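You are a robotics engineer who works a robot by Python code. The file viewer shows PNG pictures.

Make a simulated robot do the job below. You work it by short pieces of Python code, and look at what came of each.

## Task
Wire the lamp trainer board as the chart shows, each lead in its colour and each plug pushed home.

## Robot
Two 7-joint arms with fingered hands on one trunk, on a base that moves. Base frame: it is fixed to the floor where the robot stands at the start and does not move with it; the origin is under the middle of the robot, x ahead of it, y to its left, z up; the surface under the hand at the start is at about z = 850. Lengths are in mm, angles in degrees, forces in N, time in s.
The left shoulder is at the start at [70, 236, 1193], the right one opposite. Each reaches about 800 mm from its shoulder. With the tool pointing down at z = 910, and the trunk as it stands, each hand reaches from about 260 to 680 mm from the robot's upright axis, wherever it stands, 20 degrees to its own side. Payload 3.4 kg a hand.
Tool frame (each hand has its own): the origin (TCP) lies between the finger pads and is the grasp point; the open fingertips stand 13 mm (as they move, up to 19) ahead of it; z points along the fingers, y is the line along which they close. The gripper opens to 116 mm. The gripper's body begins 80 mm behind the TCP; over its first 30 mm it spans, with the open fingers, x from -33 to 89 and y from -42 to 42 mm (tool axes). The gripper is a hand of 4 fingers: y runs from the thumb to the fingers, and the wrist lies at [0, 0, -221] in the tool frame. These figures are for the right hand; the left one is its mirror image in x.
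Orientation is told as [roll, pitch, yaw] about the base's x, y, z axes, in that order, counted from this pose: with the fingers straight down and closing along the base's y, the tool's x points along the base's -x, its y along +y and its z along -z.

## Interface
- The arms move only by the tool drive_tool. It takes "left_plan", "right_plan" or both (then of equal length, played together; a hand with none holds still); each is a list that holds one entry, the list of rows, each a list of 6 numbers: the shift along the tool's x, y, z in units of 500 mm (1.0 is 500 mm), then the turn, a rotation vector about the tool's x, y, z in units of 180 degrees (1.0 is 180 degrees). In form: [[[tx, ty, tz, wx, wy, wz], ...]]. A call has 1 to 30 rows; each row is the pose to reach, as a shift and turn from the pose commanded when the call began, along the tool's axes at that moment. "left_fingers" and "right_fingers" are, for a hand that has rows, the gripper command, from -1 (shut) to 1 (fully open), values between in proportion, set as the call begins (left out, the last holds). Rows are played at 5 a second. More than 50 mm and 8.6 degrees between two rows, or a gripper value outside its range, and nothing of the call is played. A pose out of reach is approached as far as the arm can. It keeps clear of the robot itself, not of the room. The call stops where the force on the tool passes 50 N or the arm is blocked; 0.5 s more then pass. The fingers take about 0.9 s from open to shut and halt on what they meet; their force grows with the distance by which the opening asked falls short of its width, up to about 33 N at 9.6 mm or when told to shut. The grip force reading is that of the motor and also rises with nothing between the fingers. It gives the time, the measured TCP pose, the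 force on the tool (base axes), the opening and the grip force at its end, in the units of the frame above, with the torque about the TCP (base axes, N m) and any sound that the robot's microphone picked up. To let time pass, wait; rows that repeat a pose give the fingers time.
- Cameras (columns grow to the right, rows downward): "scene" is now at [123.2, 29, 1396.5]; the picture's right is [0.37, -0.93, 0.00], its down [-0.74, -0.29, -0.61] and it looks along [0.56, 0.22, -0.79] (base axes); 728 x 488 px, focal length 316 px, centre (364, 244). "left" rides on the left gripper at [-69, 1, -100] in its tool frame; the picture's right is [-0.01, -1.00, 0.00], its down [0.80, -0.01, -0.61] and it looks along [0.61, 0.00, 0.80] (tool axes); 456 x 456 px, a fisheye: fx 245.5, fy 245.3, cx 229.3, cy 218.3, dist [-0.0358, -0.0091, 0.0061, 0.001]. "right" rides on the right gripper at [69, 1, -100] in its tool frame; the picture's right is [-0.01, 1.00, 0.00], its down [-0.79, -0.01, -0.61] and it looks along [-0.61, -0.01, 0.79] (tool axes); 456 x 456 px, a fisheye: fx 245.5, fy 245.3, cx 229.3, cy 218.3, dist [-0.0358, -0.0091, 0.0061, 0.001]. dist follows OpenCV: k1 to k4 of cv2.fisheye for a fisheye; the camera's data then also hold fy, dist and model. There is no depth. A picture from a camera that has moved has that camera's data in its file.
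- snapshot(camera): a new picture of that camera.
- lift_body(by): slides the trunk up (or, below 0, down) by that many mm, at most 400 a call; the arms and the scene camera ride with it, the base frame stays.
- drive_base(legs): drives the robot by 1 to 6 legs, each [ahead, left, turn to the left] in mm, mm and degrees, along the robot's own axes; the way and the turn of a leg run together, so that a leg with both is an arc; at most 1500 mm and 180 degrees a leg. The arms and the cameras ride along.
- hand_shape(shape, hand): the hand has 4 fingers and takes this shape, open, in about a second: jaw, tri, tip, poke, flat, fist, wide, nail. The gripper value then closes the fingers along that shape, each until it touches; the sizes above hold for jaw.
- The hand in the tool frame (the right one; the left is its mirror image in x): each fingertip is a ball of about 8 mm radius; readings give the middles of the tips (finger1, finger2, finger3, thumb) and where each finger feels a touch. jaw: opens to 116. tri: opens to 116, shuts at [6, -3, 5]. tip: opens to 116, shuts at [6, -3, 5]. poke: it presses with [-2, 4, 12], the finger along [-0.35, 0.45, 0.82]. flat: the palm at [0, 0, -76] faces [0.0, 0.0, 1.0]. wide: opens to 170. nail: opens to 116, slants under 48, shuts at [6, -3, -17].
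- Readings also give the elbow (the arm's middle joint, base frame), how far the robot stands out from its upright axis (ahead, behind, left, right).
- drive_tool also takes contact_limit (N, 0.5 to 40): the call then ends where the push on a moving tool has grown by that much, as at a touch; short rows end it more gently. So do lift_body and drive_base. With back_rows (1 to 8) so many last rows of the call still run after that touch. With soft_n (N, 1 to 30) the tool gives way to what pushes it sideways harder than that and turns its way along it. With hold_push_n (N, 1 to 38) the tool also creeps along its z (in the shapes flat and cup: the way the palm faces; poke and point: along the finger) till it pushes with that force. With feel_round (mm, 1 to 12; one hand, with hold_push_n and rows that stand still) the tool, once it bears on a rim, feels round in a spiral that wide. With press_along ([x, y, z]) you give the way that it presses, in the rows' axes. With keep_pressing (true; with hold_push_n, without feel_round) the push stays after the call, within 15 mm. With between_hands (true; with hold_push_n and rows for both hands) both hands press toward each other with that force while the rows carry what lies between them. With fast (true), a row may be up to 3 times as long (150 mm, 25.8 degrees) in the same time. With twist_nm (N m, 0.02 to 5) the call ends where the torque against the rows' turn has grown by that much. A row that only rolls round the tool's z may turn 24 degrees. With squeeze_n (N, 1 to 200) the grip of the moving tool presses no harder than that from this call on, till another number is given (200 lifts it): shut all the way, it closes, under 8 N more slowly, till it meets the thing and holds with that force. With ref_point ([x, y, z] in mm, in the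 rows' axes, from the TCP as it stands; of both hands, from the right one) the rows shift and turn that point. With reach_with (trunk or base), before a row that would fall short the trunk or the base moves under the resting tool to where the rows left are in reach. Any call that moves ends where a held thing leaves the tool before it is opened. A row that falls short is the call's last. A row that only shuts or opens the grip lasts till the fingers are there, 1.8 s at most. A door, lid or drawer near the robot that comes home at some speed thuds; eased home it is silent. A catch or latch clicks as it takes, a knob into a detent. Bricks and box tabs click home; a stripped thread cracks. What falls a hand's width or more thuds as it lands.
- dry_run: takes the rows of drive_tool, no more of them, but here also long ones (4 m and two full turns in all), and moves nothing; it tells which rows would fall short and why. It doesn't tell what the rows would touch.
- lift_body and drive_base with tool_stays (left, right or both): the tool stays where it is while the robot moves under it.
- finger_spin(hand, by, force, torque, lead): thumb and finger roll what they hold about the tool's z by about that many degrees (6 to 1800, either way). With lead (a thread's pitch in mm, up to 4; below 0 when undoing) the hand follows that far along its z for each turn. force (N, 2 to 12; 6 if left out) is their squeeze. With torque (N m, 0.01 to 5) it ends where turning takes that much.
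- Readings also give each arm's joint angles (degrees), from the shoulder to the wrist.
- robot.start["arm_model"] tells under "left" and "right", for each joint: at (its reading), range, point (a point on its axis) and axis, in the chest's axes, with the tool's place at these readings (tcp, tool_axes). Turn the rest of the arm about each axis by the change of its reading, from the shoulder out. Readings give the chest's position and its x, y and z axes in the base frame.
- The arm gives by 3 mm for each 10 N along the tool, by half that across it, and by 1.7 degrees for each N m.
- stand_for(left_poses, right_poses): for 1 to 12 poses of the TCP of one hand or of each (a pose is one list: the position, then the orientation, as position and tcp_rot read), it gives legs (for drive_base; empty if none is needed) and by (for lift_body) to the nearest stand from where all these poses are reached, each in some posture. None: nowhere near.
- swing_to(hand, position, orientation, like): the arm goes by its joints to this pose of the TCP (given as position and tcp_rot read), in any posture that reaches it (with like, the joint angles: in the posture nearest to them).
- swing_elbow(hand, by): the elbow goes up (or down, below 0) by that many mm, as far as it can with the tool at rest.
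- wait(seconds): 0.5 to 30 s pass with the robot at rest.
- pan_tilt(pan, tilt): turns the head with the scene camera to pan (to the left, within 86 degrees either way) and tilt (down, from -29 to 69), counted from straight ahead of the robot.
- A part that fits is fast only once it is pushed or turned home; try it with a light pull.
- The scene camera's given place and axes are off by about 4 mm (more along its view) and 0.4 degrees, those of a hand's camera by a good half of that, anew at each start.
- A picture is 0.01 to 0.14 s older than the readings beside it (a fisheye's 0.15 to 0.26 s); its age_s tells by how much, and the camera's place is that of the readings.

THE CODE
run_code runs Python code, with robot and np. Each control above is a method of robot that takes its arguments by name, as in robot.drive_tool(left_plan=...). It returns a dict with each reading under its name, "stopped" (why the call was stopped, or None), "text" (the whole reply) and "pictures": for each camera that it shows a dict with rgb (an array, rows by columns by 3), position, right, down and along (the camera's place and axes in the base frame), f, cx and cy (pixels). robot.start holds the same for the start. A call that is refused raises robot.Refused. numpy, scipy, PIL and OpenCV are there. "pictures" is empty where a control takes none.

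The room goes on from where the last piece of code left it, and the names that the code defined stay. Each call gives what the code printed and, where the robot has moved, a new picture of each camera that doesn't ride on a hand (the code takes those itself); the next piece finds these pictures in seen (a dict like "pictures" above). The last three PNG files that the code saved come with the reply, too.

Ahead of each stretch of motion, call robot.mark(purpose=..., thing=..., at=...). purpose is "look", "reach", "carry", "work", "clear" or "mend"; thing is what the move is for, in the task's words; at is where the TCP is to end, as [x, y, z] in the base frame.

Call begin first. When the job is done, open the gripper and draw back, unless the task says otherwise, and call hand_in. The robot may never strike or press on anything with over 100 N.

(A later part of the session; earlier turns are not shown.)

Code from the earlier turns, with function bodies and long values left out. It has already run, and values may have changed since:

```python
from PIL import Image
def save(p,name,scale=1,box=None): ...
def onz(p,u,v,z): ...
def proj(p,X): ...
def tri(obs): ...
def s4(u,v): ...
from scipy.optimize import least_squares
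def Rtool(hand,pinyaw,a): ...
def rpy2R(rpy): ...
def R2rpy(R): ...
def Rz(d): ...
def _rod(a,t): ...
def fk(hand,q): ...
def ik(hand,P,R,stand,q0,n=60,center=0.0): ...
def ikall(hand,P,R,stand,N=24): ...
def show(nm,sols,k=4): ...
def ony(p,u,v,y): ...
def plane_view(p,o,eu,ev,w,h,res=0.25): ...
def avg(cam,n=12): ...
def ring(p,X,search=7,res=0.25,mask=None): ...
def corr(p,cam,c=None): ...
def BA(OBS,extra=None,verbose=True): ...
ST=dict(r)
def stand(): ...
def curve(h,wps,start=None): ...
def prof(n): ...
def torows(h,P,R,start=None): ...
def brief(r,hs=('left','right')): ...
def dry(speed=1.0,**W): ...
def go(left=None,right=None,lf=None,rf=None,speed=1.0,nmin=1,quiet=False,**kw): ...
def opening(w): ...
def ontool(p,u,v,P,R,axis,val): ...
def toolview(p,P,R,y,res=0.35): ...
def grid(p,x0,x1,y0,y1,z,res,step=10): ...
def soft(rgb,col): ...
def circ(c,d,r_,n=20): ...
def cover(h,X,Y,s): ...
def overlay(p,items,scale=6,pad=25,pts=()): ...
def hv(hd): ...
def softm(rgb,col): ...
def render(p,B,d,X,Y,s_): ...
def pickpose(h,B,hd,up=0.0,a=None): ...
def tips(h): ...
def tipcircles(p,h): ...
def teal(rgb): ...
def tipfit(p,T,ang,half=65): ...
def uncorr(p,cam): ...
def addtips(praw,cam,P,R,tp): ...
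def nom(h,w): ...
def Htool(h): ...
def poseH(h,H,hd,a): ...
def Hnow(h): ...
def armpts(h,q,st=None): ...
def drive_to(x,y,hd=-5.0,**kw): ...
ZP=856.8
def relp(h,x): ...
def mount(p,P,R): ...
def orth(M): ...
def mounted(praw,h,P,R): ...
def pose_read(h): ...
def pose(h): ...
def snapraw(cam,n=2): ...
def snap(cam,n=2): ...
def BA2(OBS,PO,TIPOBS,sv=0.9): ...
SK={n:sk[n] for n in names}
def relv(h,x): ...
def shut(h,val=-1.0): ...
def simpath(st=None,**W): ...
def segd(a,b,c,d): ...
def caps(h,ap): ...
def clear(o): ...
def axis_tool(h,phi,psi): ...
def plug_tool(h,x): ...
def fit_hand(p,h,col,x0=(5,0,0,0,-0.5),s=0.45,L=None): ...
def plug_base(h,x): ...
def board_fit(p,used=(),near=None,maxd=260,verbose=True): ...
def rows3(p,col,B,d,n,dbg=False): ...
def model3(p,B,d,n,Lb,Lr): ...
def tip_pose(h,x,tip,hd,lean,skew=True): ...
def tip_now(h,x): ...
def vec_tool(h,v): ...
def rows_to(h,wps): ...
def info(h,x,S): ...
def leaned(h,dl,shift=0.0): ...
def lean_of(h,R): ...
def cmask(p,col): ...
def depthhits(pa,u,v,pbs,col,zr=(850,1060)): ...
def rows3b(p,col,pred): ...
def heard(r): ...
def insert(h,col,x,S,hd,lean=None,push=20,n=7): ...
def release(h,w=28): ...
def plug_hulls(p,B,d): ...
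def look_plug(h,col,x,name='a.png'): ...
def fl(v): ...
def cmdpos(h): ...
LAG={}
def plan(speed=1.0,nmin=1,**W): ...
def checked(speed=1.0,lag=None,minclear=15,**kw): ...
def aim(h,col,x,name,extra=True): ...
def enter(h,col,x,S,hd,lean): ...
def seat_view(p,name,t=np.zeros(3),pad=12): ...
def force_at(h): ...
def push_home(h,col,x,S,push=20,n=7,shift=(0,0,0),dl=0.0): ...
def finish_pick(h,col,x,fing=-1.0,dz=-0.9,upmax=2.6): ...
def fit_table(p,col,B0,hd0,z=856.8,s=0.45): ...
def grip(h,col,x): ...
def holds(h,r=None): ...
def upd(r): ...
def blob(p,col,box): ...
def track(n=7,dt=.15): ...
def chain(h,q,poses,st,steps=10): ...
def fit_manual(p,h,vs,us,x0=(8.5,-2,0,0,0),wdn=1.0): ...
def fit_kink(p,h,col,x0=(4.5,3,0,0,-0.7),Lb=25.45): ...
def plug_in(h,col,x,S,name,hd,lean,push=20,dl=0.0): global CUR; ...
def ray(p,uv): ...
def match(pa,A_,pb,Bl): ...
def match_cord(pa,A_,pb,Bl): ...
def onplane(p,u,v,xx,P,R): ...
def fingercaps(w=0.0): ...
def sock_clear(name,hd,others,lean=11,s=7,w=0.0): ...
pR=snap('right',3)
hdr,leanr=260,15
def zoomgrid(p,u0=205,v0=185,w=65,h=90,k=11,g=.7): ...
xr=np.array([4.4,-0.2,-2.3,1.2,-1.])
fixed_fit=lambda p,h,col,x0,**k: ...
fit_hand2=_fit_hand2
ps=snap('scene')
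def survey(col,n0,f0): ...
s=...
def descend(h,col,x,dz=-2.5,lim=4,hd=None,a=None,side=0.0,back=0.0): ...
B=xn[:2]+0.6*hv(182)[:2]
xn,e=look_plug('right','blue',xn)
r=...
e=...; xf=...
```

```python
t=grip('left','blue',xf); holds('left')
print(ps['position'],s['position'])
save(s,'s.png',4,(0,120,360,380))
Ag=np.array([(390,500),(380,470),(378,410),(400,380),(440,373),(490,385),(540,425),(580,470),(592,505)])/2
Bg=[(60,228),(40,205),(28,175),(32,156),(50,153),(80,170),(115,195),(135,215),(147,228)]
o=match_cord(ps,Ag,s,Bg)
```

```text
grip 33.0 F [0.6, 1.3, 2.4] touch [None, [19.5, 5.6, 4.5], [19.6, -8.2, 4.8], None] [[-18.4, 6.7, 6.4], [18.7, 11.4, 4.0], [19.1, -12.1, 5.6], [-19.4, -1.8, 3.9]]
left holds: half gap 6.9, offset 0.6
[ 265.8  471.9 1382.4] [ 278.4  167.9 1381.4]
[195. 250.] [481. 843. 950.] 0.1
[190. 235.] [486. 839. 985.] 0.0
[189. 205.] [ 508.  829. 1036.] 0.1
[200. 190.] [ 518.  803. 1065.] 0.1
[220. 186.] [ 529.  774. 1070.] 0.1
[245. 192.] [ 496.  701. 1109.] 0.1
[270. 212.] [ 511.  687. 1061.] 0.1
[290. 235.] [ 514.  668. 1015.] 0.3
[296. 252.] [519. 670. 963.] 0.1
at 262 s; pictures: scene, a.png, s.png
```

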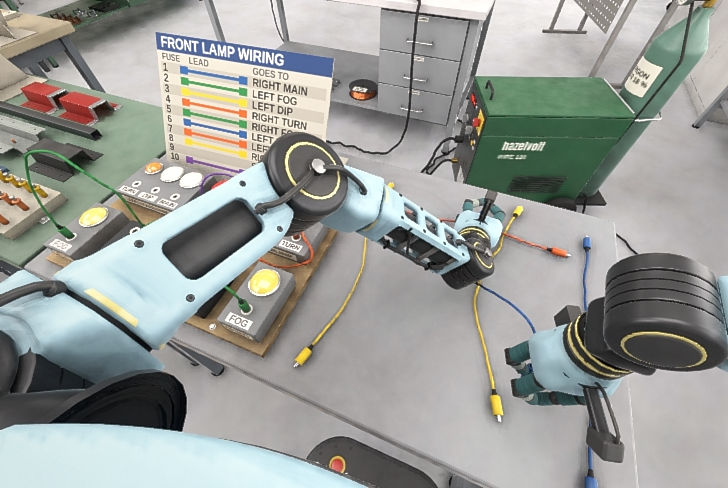

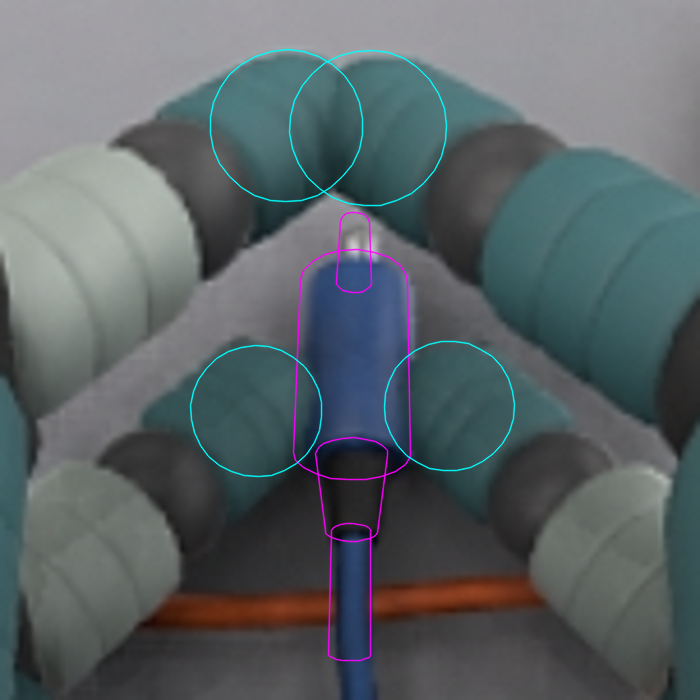

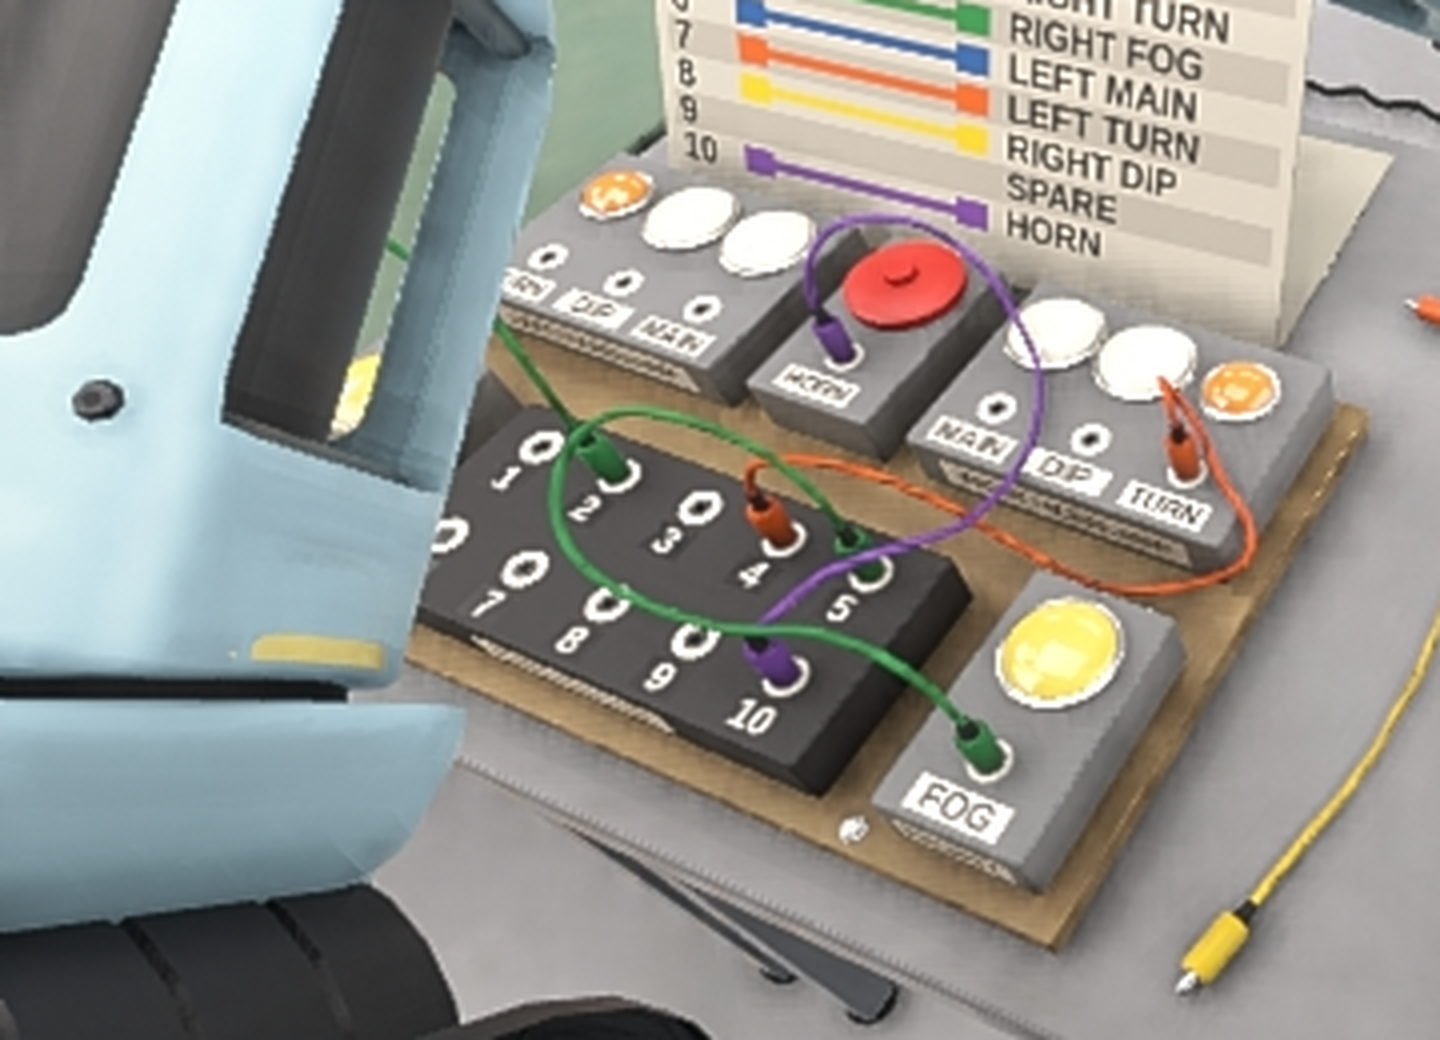

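```python
H=Hnow('left')
WL=[poseH('left',H+[-10,2,32],-8,66),poseH('left',(720,160,1030),35,36),poseH('left',(625,305,1060),88,-8)]
WR=[poseH('right',(505,5,990),190,-3),poseH('right',(600,50,1045),190,-8)]
o=simpath(left=WL,right=WR); clear(o)
ql2=o['left'][-1][0]; qr2=o['right'][-1][0]; st=(150,590,-4,1178)
chain('left',ql2,[('pre',poseH('left',(600,740,980),88,-12)),('1',poseH('left',SK['1']+[0,0,20],88,-14))],st)
chain('right',qr2,[('RM',poseH('right',SK['RM']+[0,0,20],180,-17))],st)
robot.mark(purpose="carry", thing="first blue lead to RIGHT MAIN and fuse 1", at=fl(SK['RM']+[0,0,30]))
r=checked(left=WL,right=WR,speed=.95)
if r and holds('left') and holds('right'):
    r=drive_to(150,580,-4); holds('left'); holds('right')
pL=snap('left',3); xl,e=fit_hand2(pL,'left','blue',(6,3,0,0,-1)); print(xl,e)
pR=snap('right',3); xr,e=fit_hand2(pR,'right','blue',(5,4,0,0,-1)); print(xr,e)
Image.fromarray(np.hstack([overlay(pL,[plug_base('left',xl)]),overlay(pR,[plug_base('right',xr)])])).save('a.png'); save(snap('scene'),'s.png',2)
Image.fromarray(np.hstack([pL['rgb'],pR['rgb']])).resize((1824,912),Image.LANCZOS).save('h.png')
```

```text
left max err 0.0 min margin 9 end q [ 107.   55.  -93.  103.  107.  -93. -129.] elbow [ 423.  576. 1229.]
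right max err 0.0 min margin 5 end q [109.  34. -95. 109. 100. -87. -30.] elbow [ 422. -235. 1253.]
clearance [ 83.  67.  57.  58.  67.  69.  73.  79.  89. 101. 115. 133. 143. 155. 164. 173. 179.]
  pre      err 0.0 (max 0.0) margin 30 (min 23) [  90.   63.  -87.  114.   99.  -83. -127.] elbow [ 406. 1038. 1182.]
  1        err 0.0 (max 0.0) margin 13 (min 13) [  76.   70.  -85.  131.   88.  -75. -118.] elbow [ 373. 1059. 1153.]
  RM       err 0.0 (max 0.0) margin 31 (min 30) [  93.   28. -101.  113.   71.  -78.   -6.] elbow [ 453.  228. 1184.]
left [625.7, 324.7, 1060.2] [0.2, 8.2, 87.9] F [0.1, 0.0, -0.8] w 0.0 g 32.8 q [103.0, 55.0, -88.0, 104.0, 106.0, -95.0, -128.0]
right [580.0, 45.6, 1047.3] [0.0, -7.9, 9.9] F [0.2, 0.0, 0.4] w 2.9 g 33.1 q [121.0, 33.0, -107.0, 110.0, 108.0, -78.0, -31.0]
t 266.8 stopped None chest [152.5, 153.0, 1176.5] ['left_touch: [-, [19.3, 6.3, 4.8], [19.3, -8.9, 5.1], -]', 'right_touch: [-, [-18.2, 5.3, 4.8], [-19.2, -8.5, 5.3], -]', "left joints allow a turn about the tool's z of: [40.0, -300.0]", "right joints allow a turn about the tool's z of: [230.0, -140.0]"]
left holds: half gap 7.6, offset 0.3
right holds: half gap 6.9, offset -0.3
stand [ 151.   596.3   -4.  1175.7] None
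left holds: half gap 7.0, offset -0.2
right holds: half gap 6.8, offset -0.8
[ 7.5 -0.5  1.1 -1.  -1. ] [ 0.1 -0.4  1.2 12. ]
Traceback (most recent call last):
  File "code139", line 13, in <module>
    pR=snap('right',3); xr,e=fit_hand2(pR,'right','blue',(5,4,0,0,-1)); print(xr,e)
                             ~~~~~~~~~^^^^^^^^^^^^^^^^^^^^^^^^^^^^^^^^
ValueError: Residuals are not finite in the initial point.
at 270 s; pictures: scene
```

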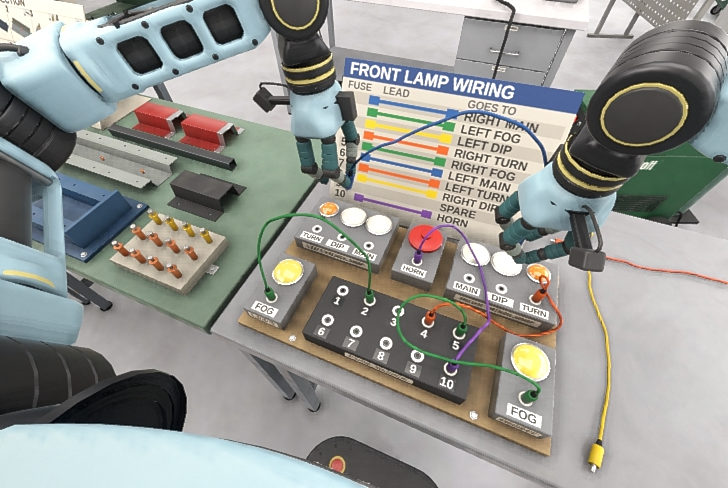

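```python
Image.fromarray(np.hstack([zoomgrid(pL,195,185,65,85),zoomgrid(pR,200,180,65,85)])).save('a.png')
Image.fromarray(np.hstack([pL['rgb'],pR['rgb']])).resize((1824,912),Image.LANCZOS).save('h.png')
```

```text
at 270 s; pictures: a.png, h.png
```

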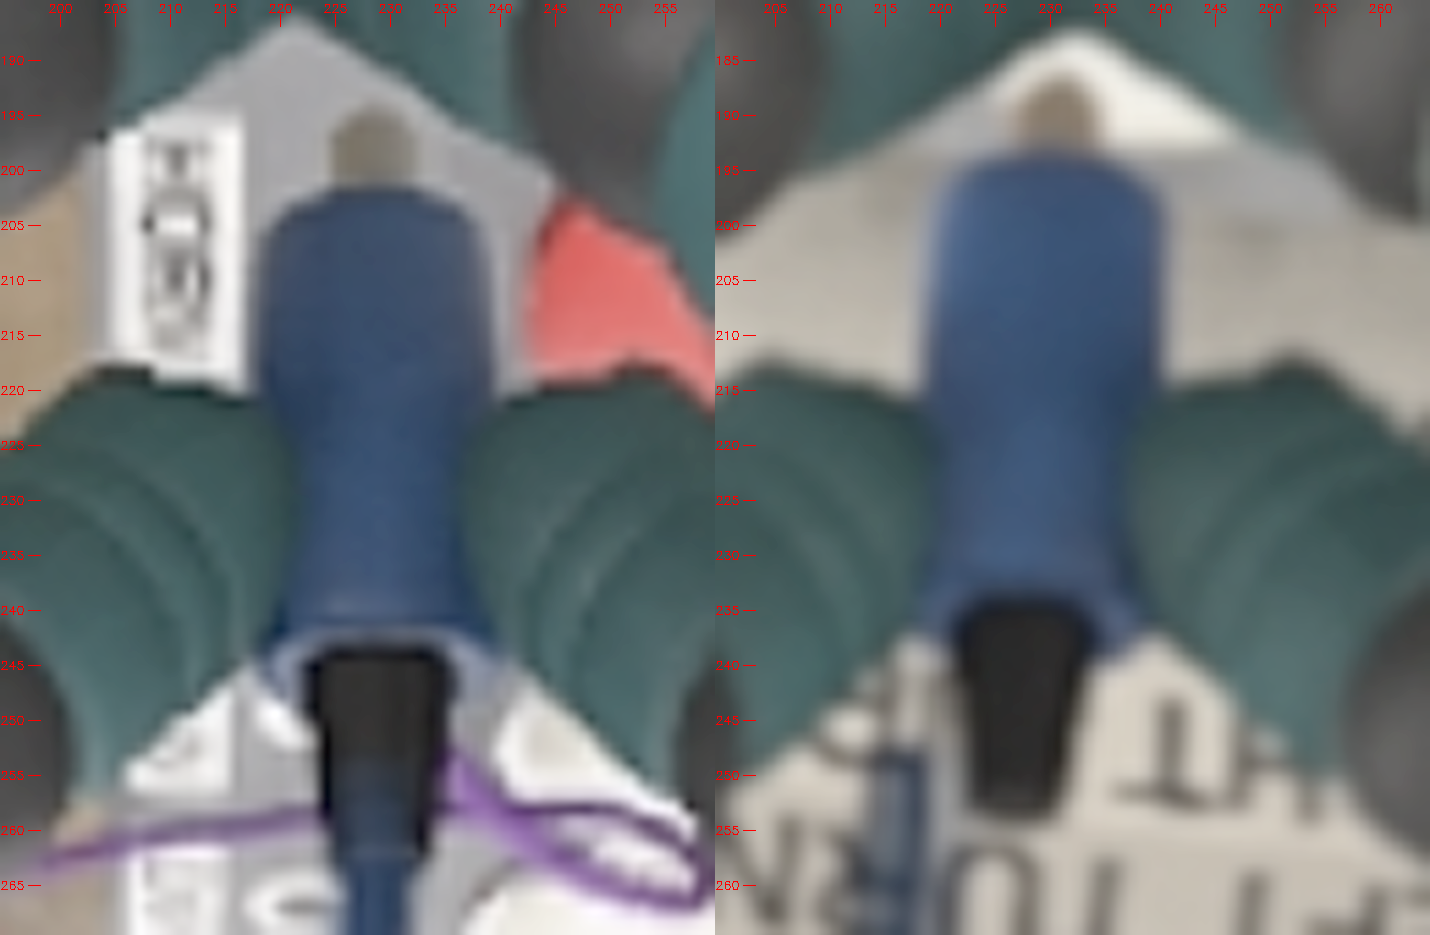

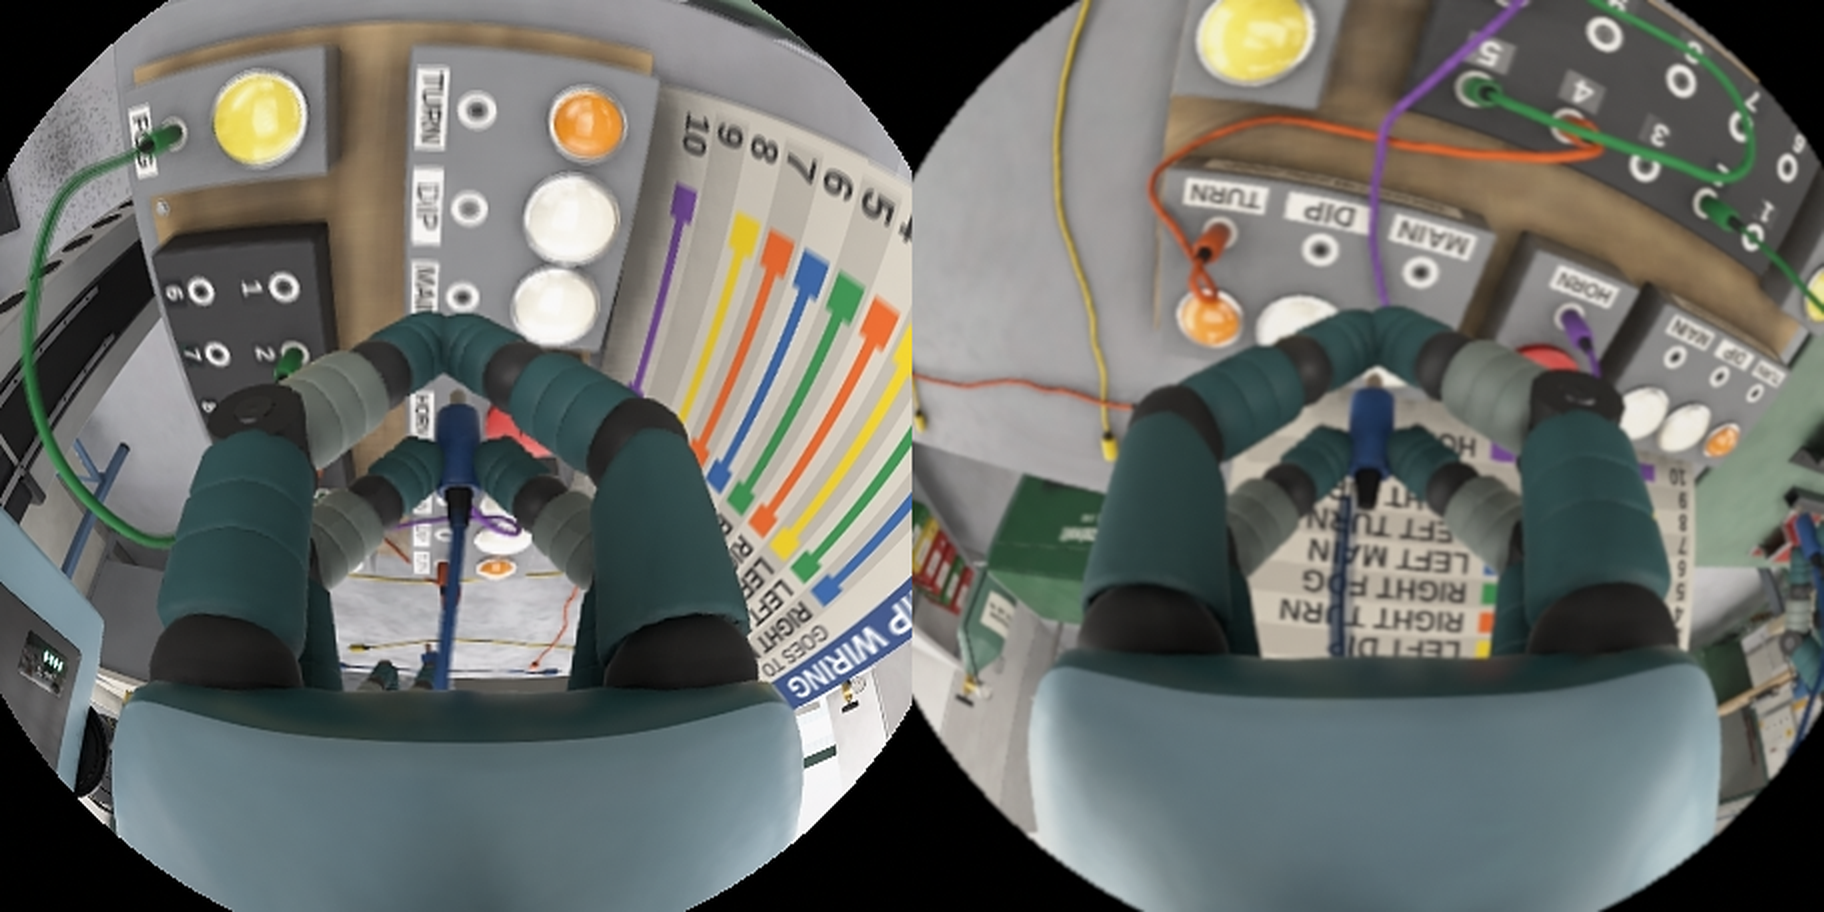

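```python
pR2=snap('right',3); s=snap('scene',3)
Image.fromarray(np.hstack([zoomgrid(pR,190,215,65,85),zoomgrid(pR2,190,215,65,85)])).save('a.png')
save(s,'s.png',5,(430,80,650,300)); print(ST['right_wrist_force'],ST['left_wrist_force'])
```

```text
[0.8, 0.1, -0.3] [0.0, 0.2, -0.9]
at 270 s; pictures: a.png, s.png
```

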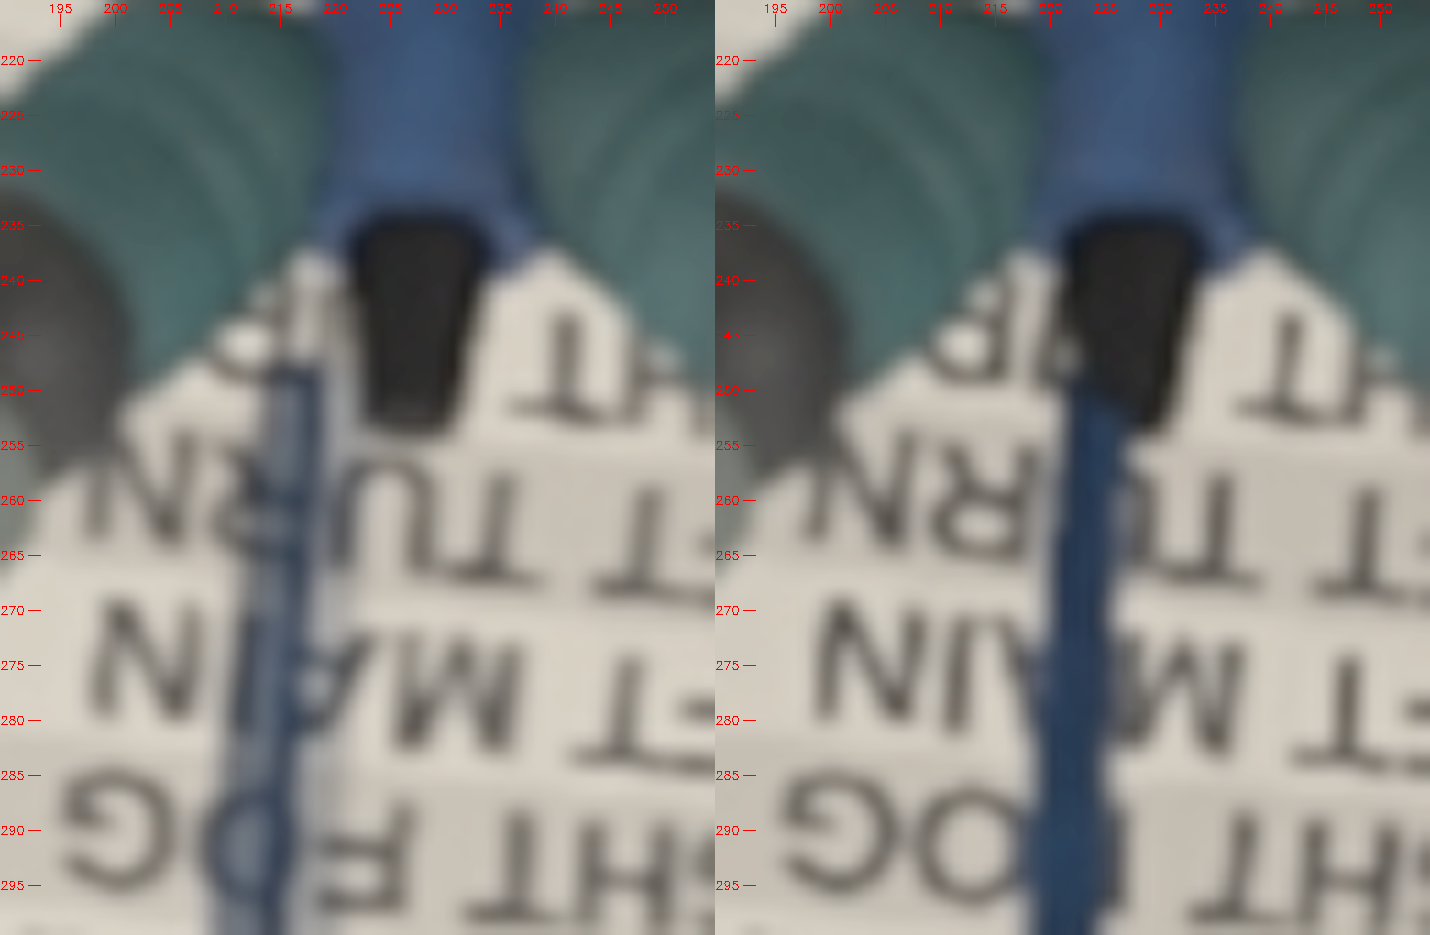

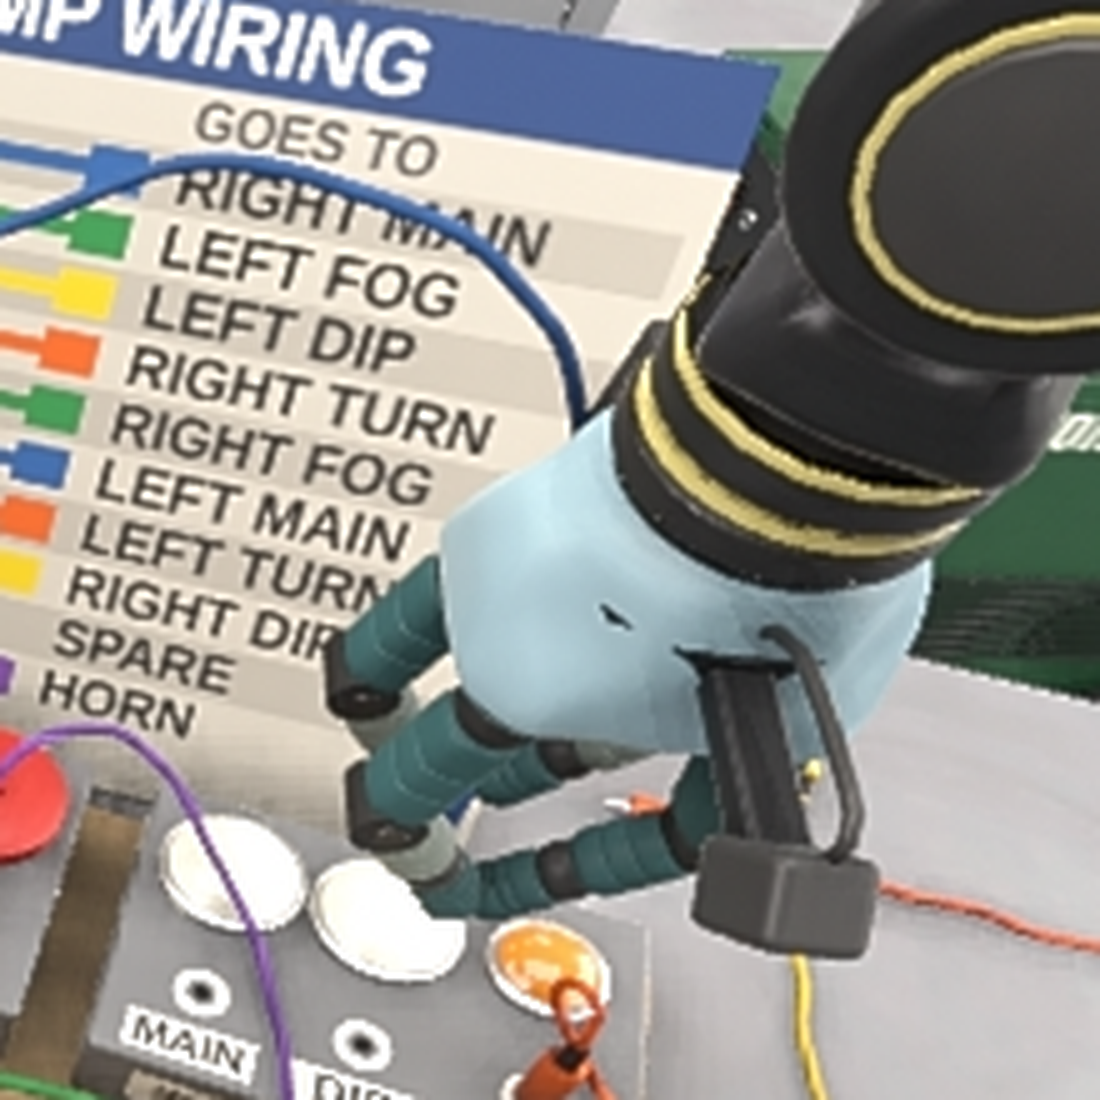

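```python
xr,e=fit_hand2(pR2,'right','blue',(5,4,0,0,-1)); print(xr,e)
hdr,leanr=180,16
WR=[tip_pose('right',xr,SK['RM']+[0,2,60],hdr,leanr),tip_pose('right',xr,SK['RM']+[0,0,10],hdr,leanr)]
WL=[poseH('left',(625,765,1010),88,-10)]
r=checked(left=WL,right=WR,speed=.8)
if r: holds('right'); xr,S=aim('right','blue',xr,'RM'); print(cmdpos('right')-pose('right')[0])
```

```text
Traceback (most recent call last):
  File "code142", line 1, in <module>
    xr,e=fit_hand2(pR2,'right','blue',(5,4,0,0,-1)); print(xr,e)
         ~~~~~~~~~^^^^^^^^^^^^^^^^^^^^^^^^^^^^^^^^^
ValueError: Residuals are not finite in the initial point.
at 270 s; pictures: none, as the robot has not moved
```

```python
def fit_hand2(p,h,col,x0=(4.5,3,0,0,-0.7),Lb=25.45,Lr=9.9):
    x=np.array(x0,float); P,R=pose(h)
    def mk(x): B,d=plug_tool(h,x); return P+R@B,R@d,R@axis_tool(h,x[1],x[2])[1]
    for it in range(2):
        pred=model3(p,*mk(x),Lb,Lr)
        with np.errstate(all='ignore'): m,e=rows3b(p,col,pred)
        bad=~np.isfinite(m).all(1); m[bad]=pred[bad]; wt=np.array([1,1,.15])*~bad
        def f(y): z=x.copy(); z[:2]=y; return np.r_[(model3(p,*mk(z),Lb,Lr)-m)@e*wt,(y-x0[:2])*.02]
        o=least_squares(f,x[:2]); x[:2]=o.x
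        rgb=p['rgb'].astype(float); uc=int(round(m[0,0])); us=np.arange(uc-17,uc+18)
        rows=np.arange(int(m[0,1])+7,int(m[0,1])+19); cs=[]
        mm,hsv=soft(p['rgb'][rows][:,us],col)
        with np.errstate(all='ignore'):
            for a in mm:
                a=np.clip(a/np.median(a[11:24]),0,1); cs.append((a*us).sum()/a.sum() if abs(a.sum()-22)<5 else np.nan)
        cs=np.array(cs); k=np.isfinite(cs)
        g=rgb.mean(2); vr=int(round(m[1,1]+7)); u1=int(round(m[1,0]*.6+m[2,0]*.4)); a=g[vr-2:vr+3,u1-11:u1+12].mean(0)
        a=np.clip((np.percentile(a,30)+12-a)/12,0,1); ur=(a*np.arange(u1-11,u1+12)).sum()/a.sum()
        def f2(y):
            z=x.copy(); z[2:4]=y; B,d,n=mk(z); uv=proj(p,B+np.linspace(-10,30,9)[:,None]*d)[::-1]
            U=lambda v:np.interp(v,uv[:,1],uv[:,0])
            return np.r_[(U(rows[k])-cs[k])/1.0,(U(vr)-ur)/.5,(y[0]-x0[2])/4,(y[1]-x0[3])/2]
        x[2:4]=least_squares(f2,x[2:4]).x
    return x,np.r_[o.fun[:3],k.sum()]
_fit_hand2=fit_hand2
xr,e=fit_hand2(pR2,'right','blue',np.array((5,4,0,0,-1.))); print(xr,e)
xr,e=fit_hand2(pR2,'right','blue',xr); print(xr,e)
pL=snap('left',3); xl,e=fit_hand2(pL,'left','blue',xl); print(xl,e)
Image.fromarray(np.hstack([overlay(pL,[plug_base('left',xl)]),overlay(pR2,[plug_base('right',xr)])])).save('a.png')
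```

```text
[ 5.2  4.4  3.8 -1.1 -1. ] [ 0. -0.  0. 12.]
[ 5.2  4.5  3.9 -1.2 -1. ] [ 0. -0.  0. 12.]
[ 7.7  1.1  1.4 -1.1 -1. ] [-0.   0.  -0.2 12. ]
at 270 s; pictures: a.png
```

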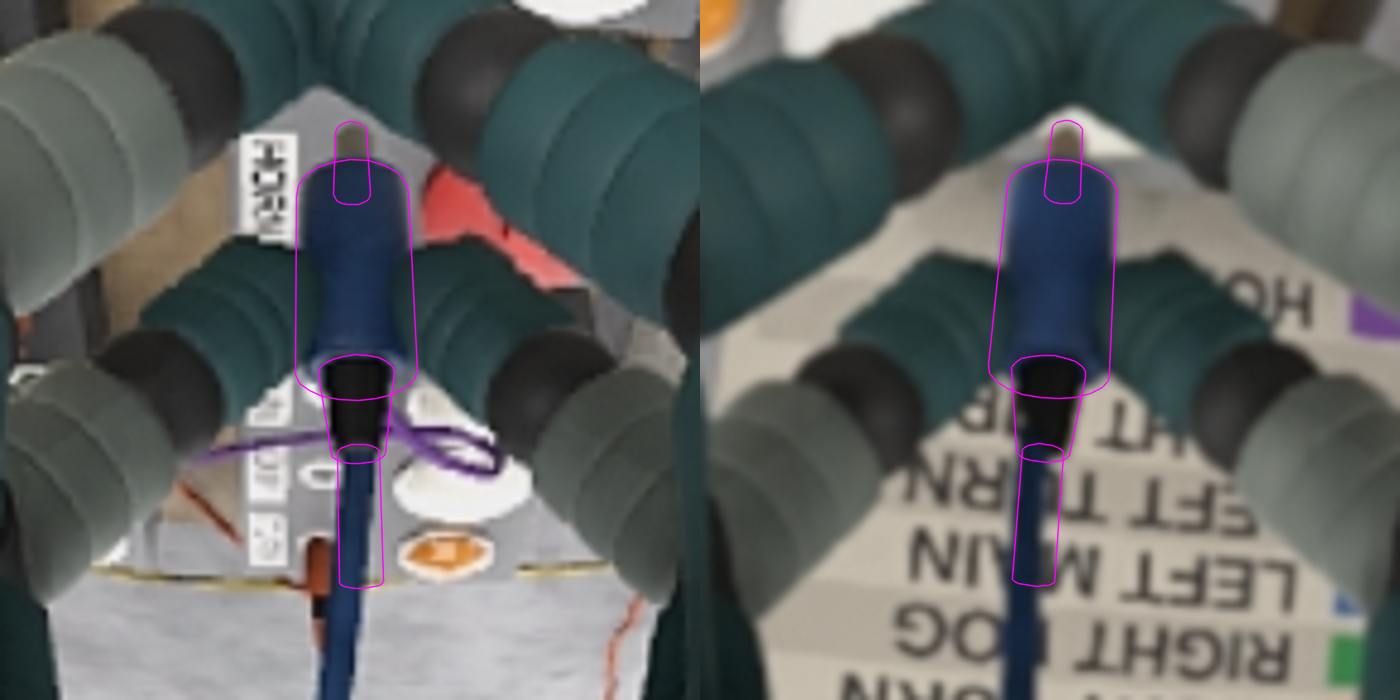

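```python
hdr,leanr=180,17
WR=[tip_pose('right',xr,SK['RM']+[0,4,60],hdr,leanr),tip_pose('right',xr,SK['RM']+[0,0,10],hdr,leanr)]
WL=[poseH('left',(625,765,1010),88,-10)]
r=checked(left=WL,right=WR,speed=.8)
if r: holds('right'); xr2,S=aim('right','blue',xr,'RM'); print(cmdpos('right')-pose('right')[0])
```

```text
left [624.7, 783.9, 1011.9] [0.3, 9.8, 88.2] F [-0.8, 0.7, 0.3] w 0.0 g 33.0 q [98.0, 61.0, -89.0, 108.0, 102.0, -89.0, -131.0]
right [592.3, 520.2, 938.6] [-3.9, -17.0, 1.4] F [0.3, 1.0, 0.6] w 2.9 g 33.0 q [114.0, 20.0, -118.0, 113.0, 86.0, -67.0, -3.0]
t 271.8 stopped None chest [157.3, 590.6, 1176.2] ['left_touch: [-, [19.1, 6.1, 5.8], [19.3, -7.9, 4.8], -]', 'right_touch: [-, [-18.8, 6.0, 4.5], [-18.8, -7.7, 5.8], -]', "left joints allow a turn about the tool's z of: [40.0, -300.0]", "right joints allow a turn about the tool's z of: [170.0, -170.0]"]
right holds: half gap 6.8, offset -0.2
board shift [-1.4  1.  -0.4] [('LM', 0.88, [0.0, 0.1]), ('RD', 0.81, [-0.0, 0.0])]
[ 5.1  2.2  2.3 -1.1 -1. ] [-0. -0.  0. 12.] tip-socket [ 0.6 -1.9 10.5] axis [-0.038, -0.026, -0.999]
[ 2.1 -0.9 -0.7]
at 272 s; pictures: scene, a.png, h.png
```

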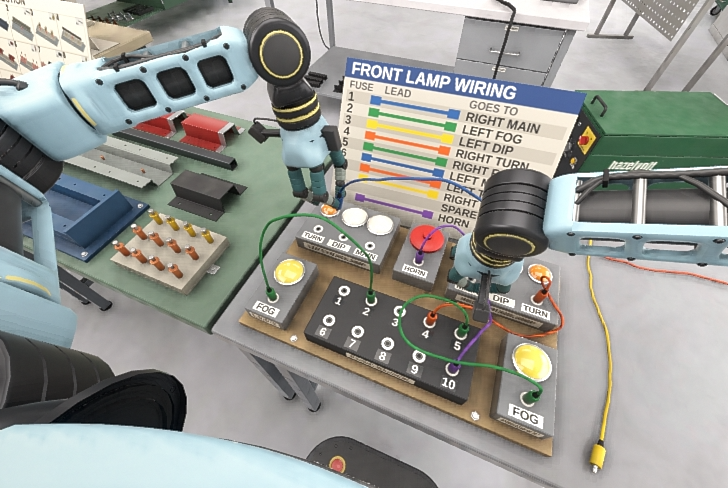

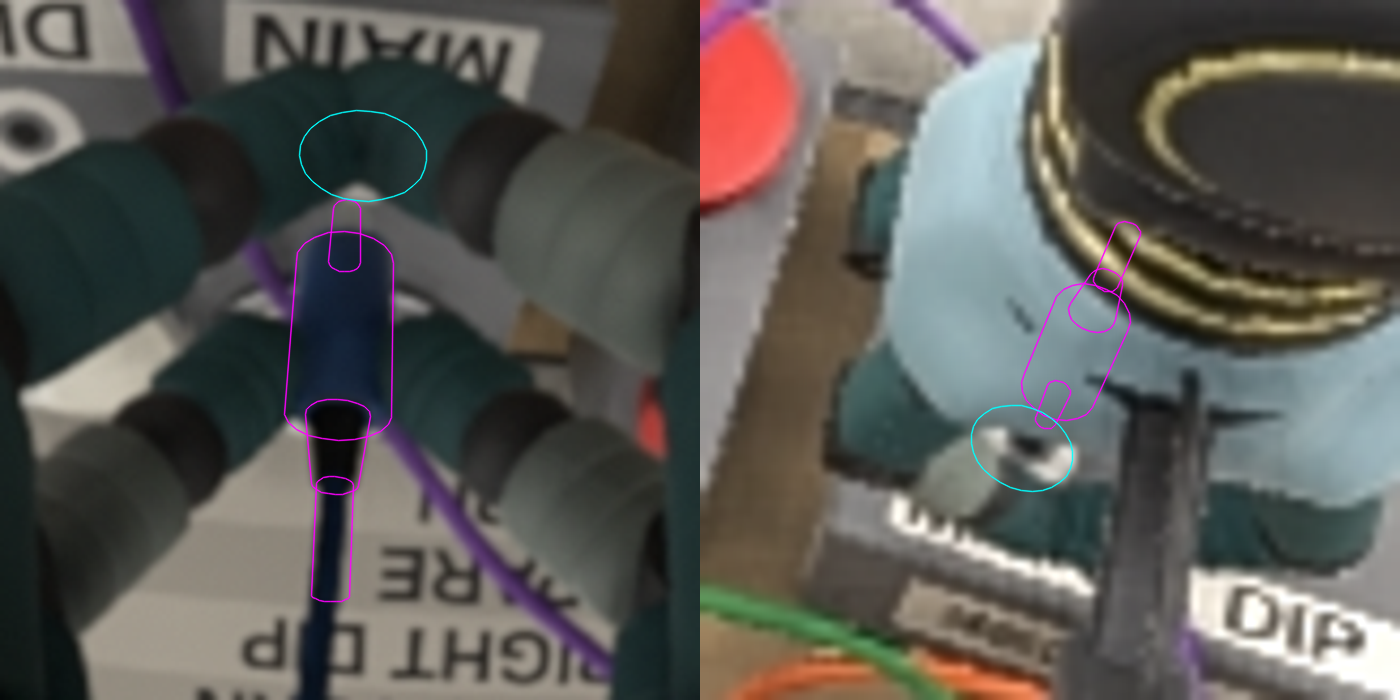

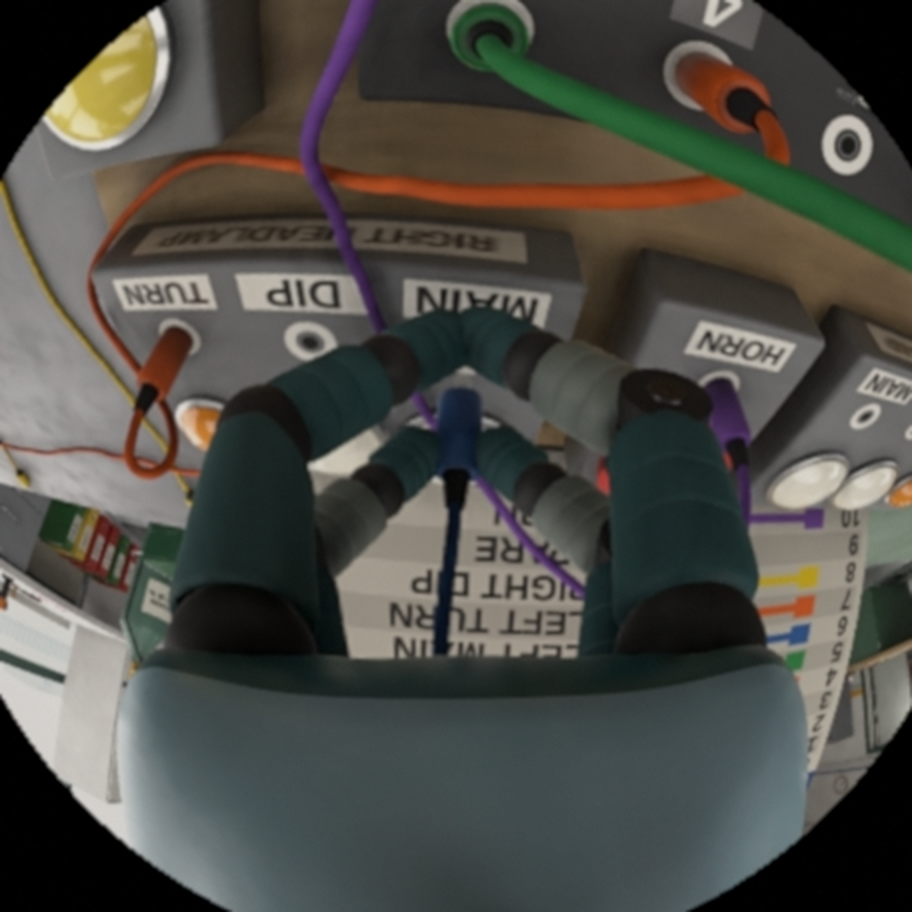

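```python
xr,S=aim('right','blue',xr2,'RM'); print(cmdpos('right')-pose('right')[0])
ok=plug_in('right','blue',xr,S,'RM',hdr,leanr,dl=-2.0); print(ok)
```

```text
board shift [-0.8  0.7  0. ] [('LM', 0.87, [-0.0, 0.0])]
[ 5.1  1.6  2.1 -1.1 -1. ] [-0.   0.  -0.1 12. ] tip-socket [ 0.4 -1.7  9.9] axis [-0.028, -0.029, -0.999]
[ 2.1 -0.9 -0.6]
enter [ 1.7  1.1 -3.7] [ 5.7  1.2  2.9 -0.9 -1. ] F [0.7, 1.1, 4.9] False [] [None, [-18.3, 5.7, 4.3], [-19.1, -6.9, 4.7], None]
push [ 3.1 -0.3 -9.4] [ 6.5  0.9  2.9 -1.3 -1. ] [-0.3, 0.0, 16.3] None ['heard: snap'] push acts -1 mm from the pinch toward the free pair (Fz 16.3) lean 16.0
True
at 275 s; pictures: scene, h.png, b.png, a.png
```

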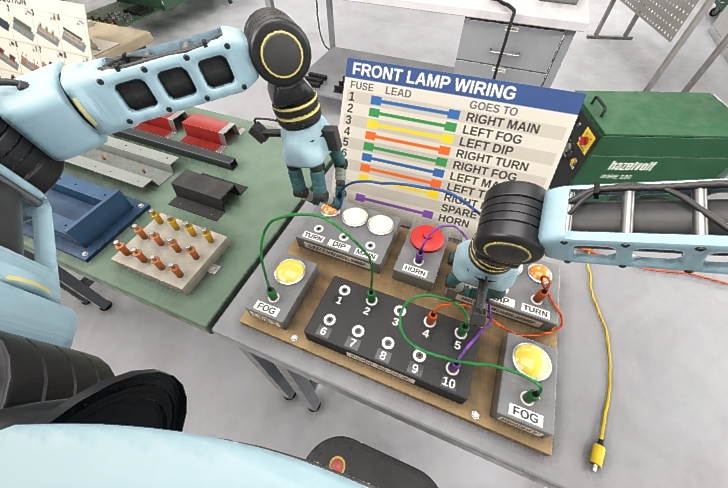

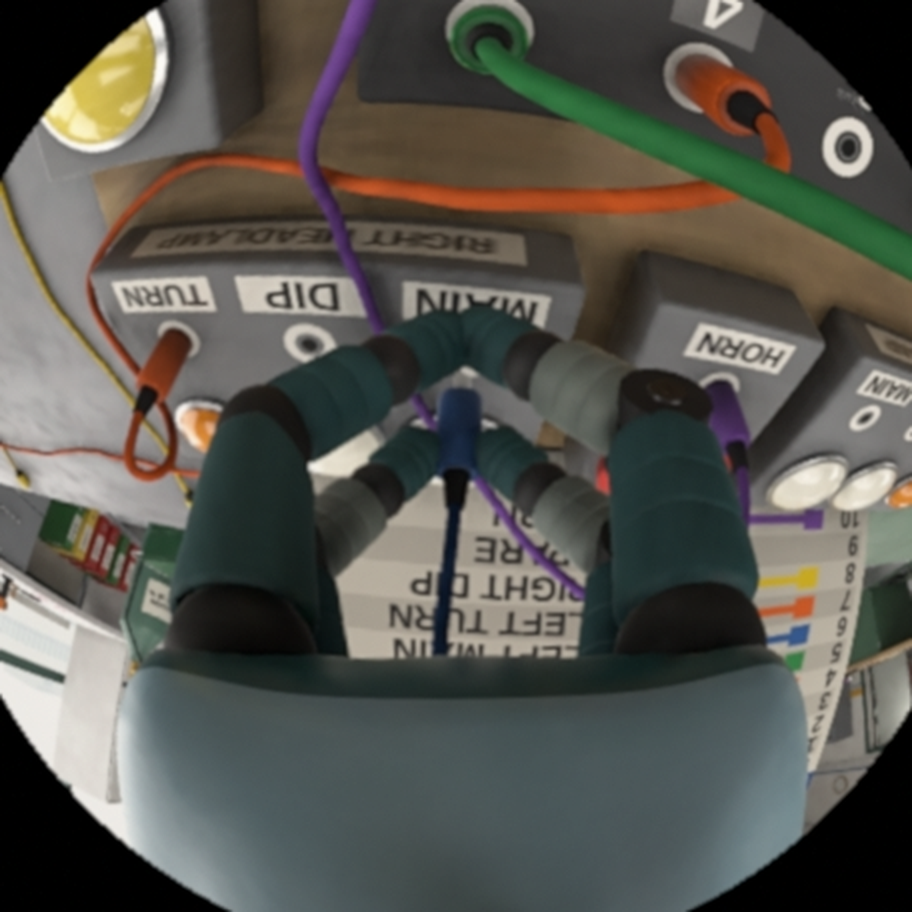

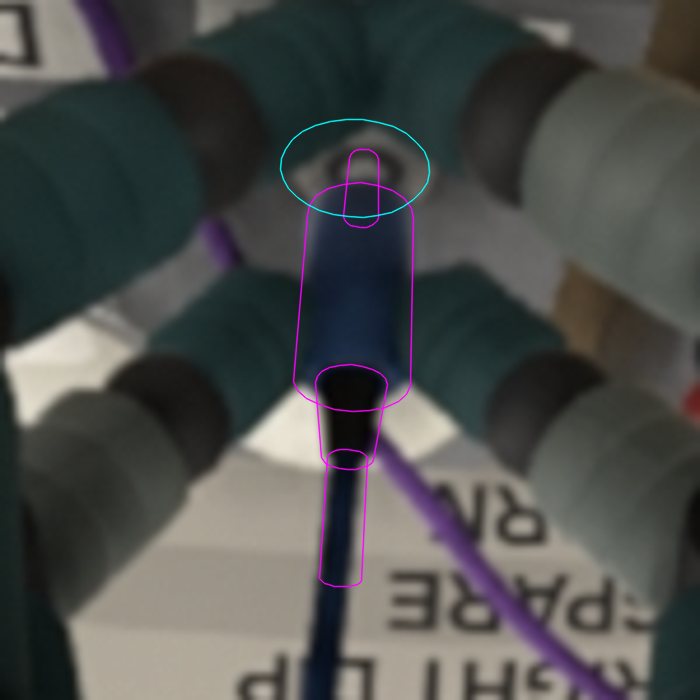

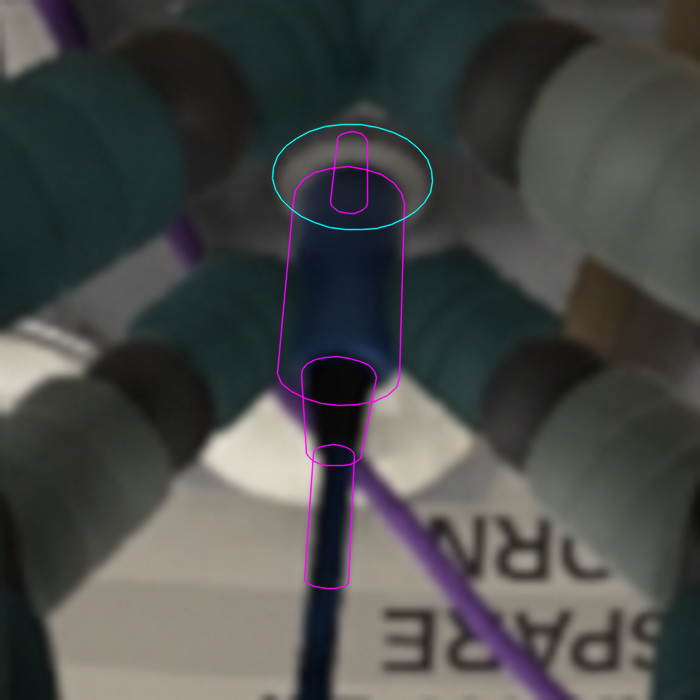

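```python
H=Hnow('right')
robot.mark(purpose="clear", thing="blue plug in RIGHT MAIN", at=[520,420,1070])
release('right',24)
pL=snap('left',3); xl,e=fit_hand2(pL,'left','blue',xl); print(xl,e); holds('left')
hdl,leanl=86,13
WR=[poseH('right',H+[-14,-4,85],182,-12),poseH('right',(555,420,1070),195,0)]
WL=[poseH('left',(590,745,975),87,-12),tip_pose('left',xl,SK['1']+[10,2,24],hdl,leanl),tip_pose('left',xl,SK['1']+[0,0,10],hdl,leanl)]
robot.mark(purpose="carry", thing="blue plug to fuse socket 1", at=fl(WL[-1][0]))
r=checked(left=WL,right=WR,speed=.7)
if r: holds('left'); xl2,S=aim('left','blue',xl,'1'); print(cmdpos('left')-pose('left')[0])
```

```text
[ 7.6  0.1  1.3 -1.1 -1. ] [-0.   0.  -0.1 12. ]
left holds: half gap 6.8, offset -0.3
left [521.4, 737.4, 934.4] [-1.4, 13.1, 85.6] F [0.3, 0.1, 0.5] w 0.0 g 33.2 q [88.0, 70.0, -93.0, 134.0, 90.0, -75.0, -117.0]
right [538.6, 418.8, 1076.7] [-0.1, 0.0, 14.9] F [-0.2, -0.1, 1.1] w 22.8 g 0.1 q [124.0, 46.0, -104.0, 116.0, 115.0, -90.0, -42.0]
t 278.8 stopped None chest [156.0, 590.8, 1175.7] ['left_touch: [-, [20.1, 5.6, 5.0], [21.0, -7.3, 4.1], -]', "left joints allow a turn about the tool's z of: [50.0, -290.0]", "right joints allow a turn about the tool's z of: [230.0, -130.0]"]
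left holds: half gap 6.4, offset 1.6
board shift [ 1.1  0.8 -0. ] [('LD', 0.84, [0.1, 0.0]), ('LM', 0.86, [-0.1, -0.0])]
[ 8.3  1.6  1.7 -1.4 -1. ] [ 0.  0. -0. 12.] tip-socket [-2.1 -2.8  8.5] axis [0.002, 0.096, -0.995]
[1.  1.5 0.2]
at 279 s; pictures: scene, a.png, h.png
```

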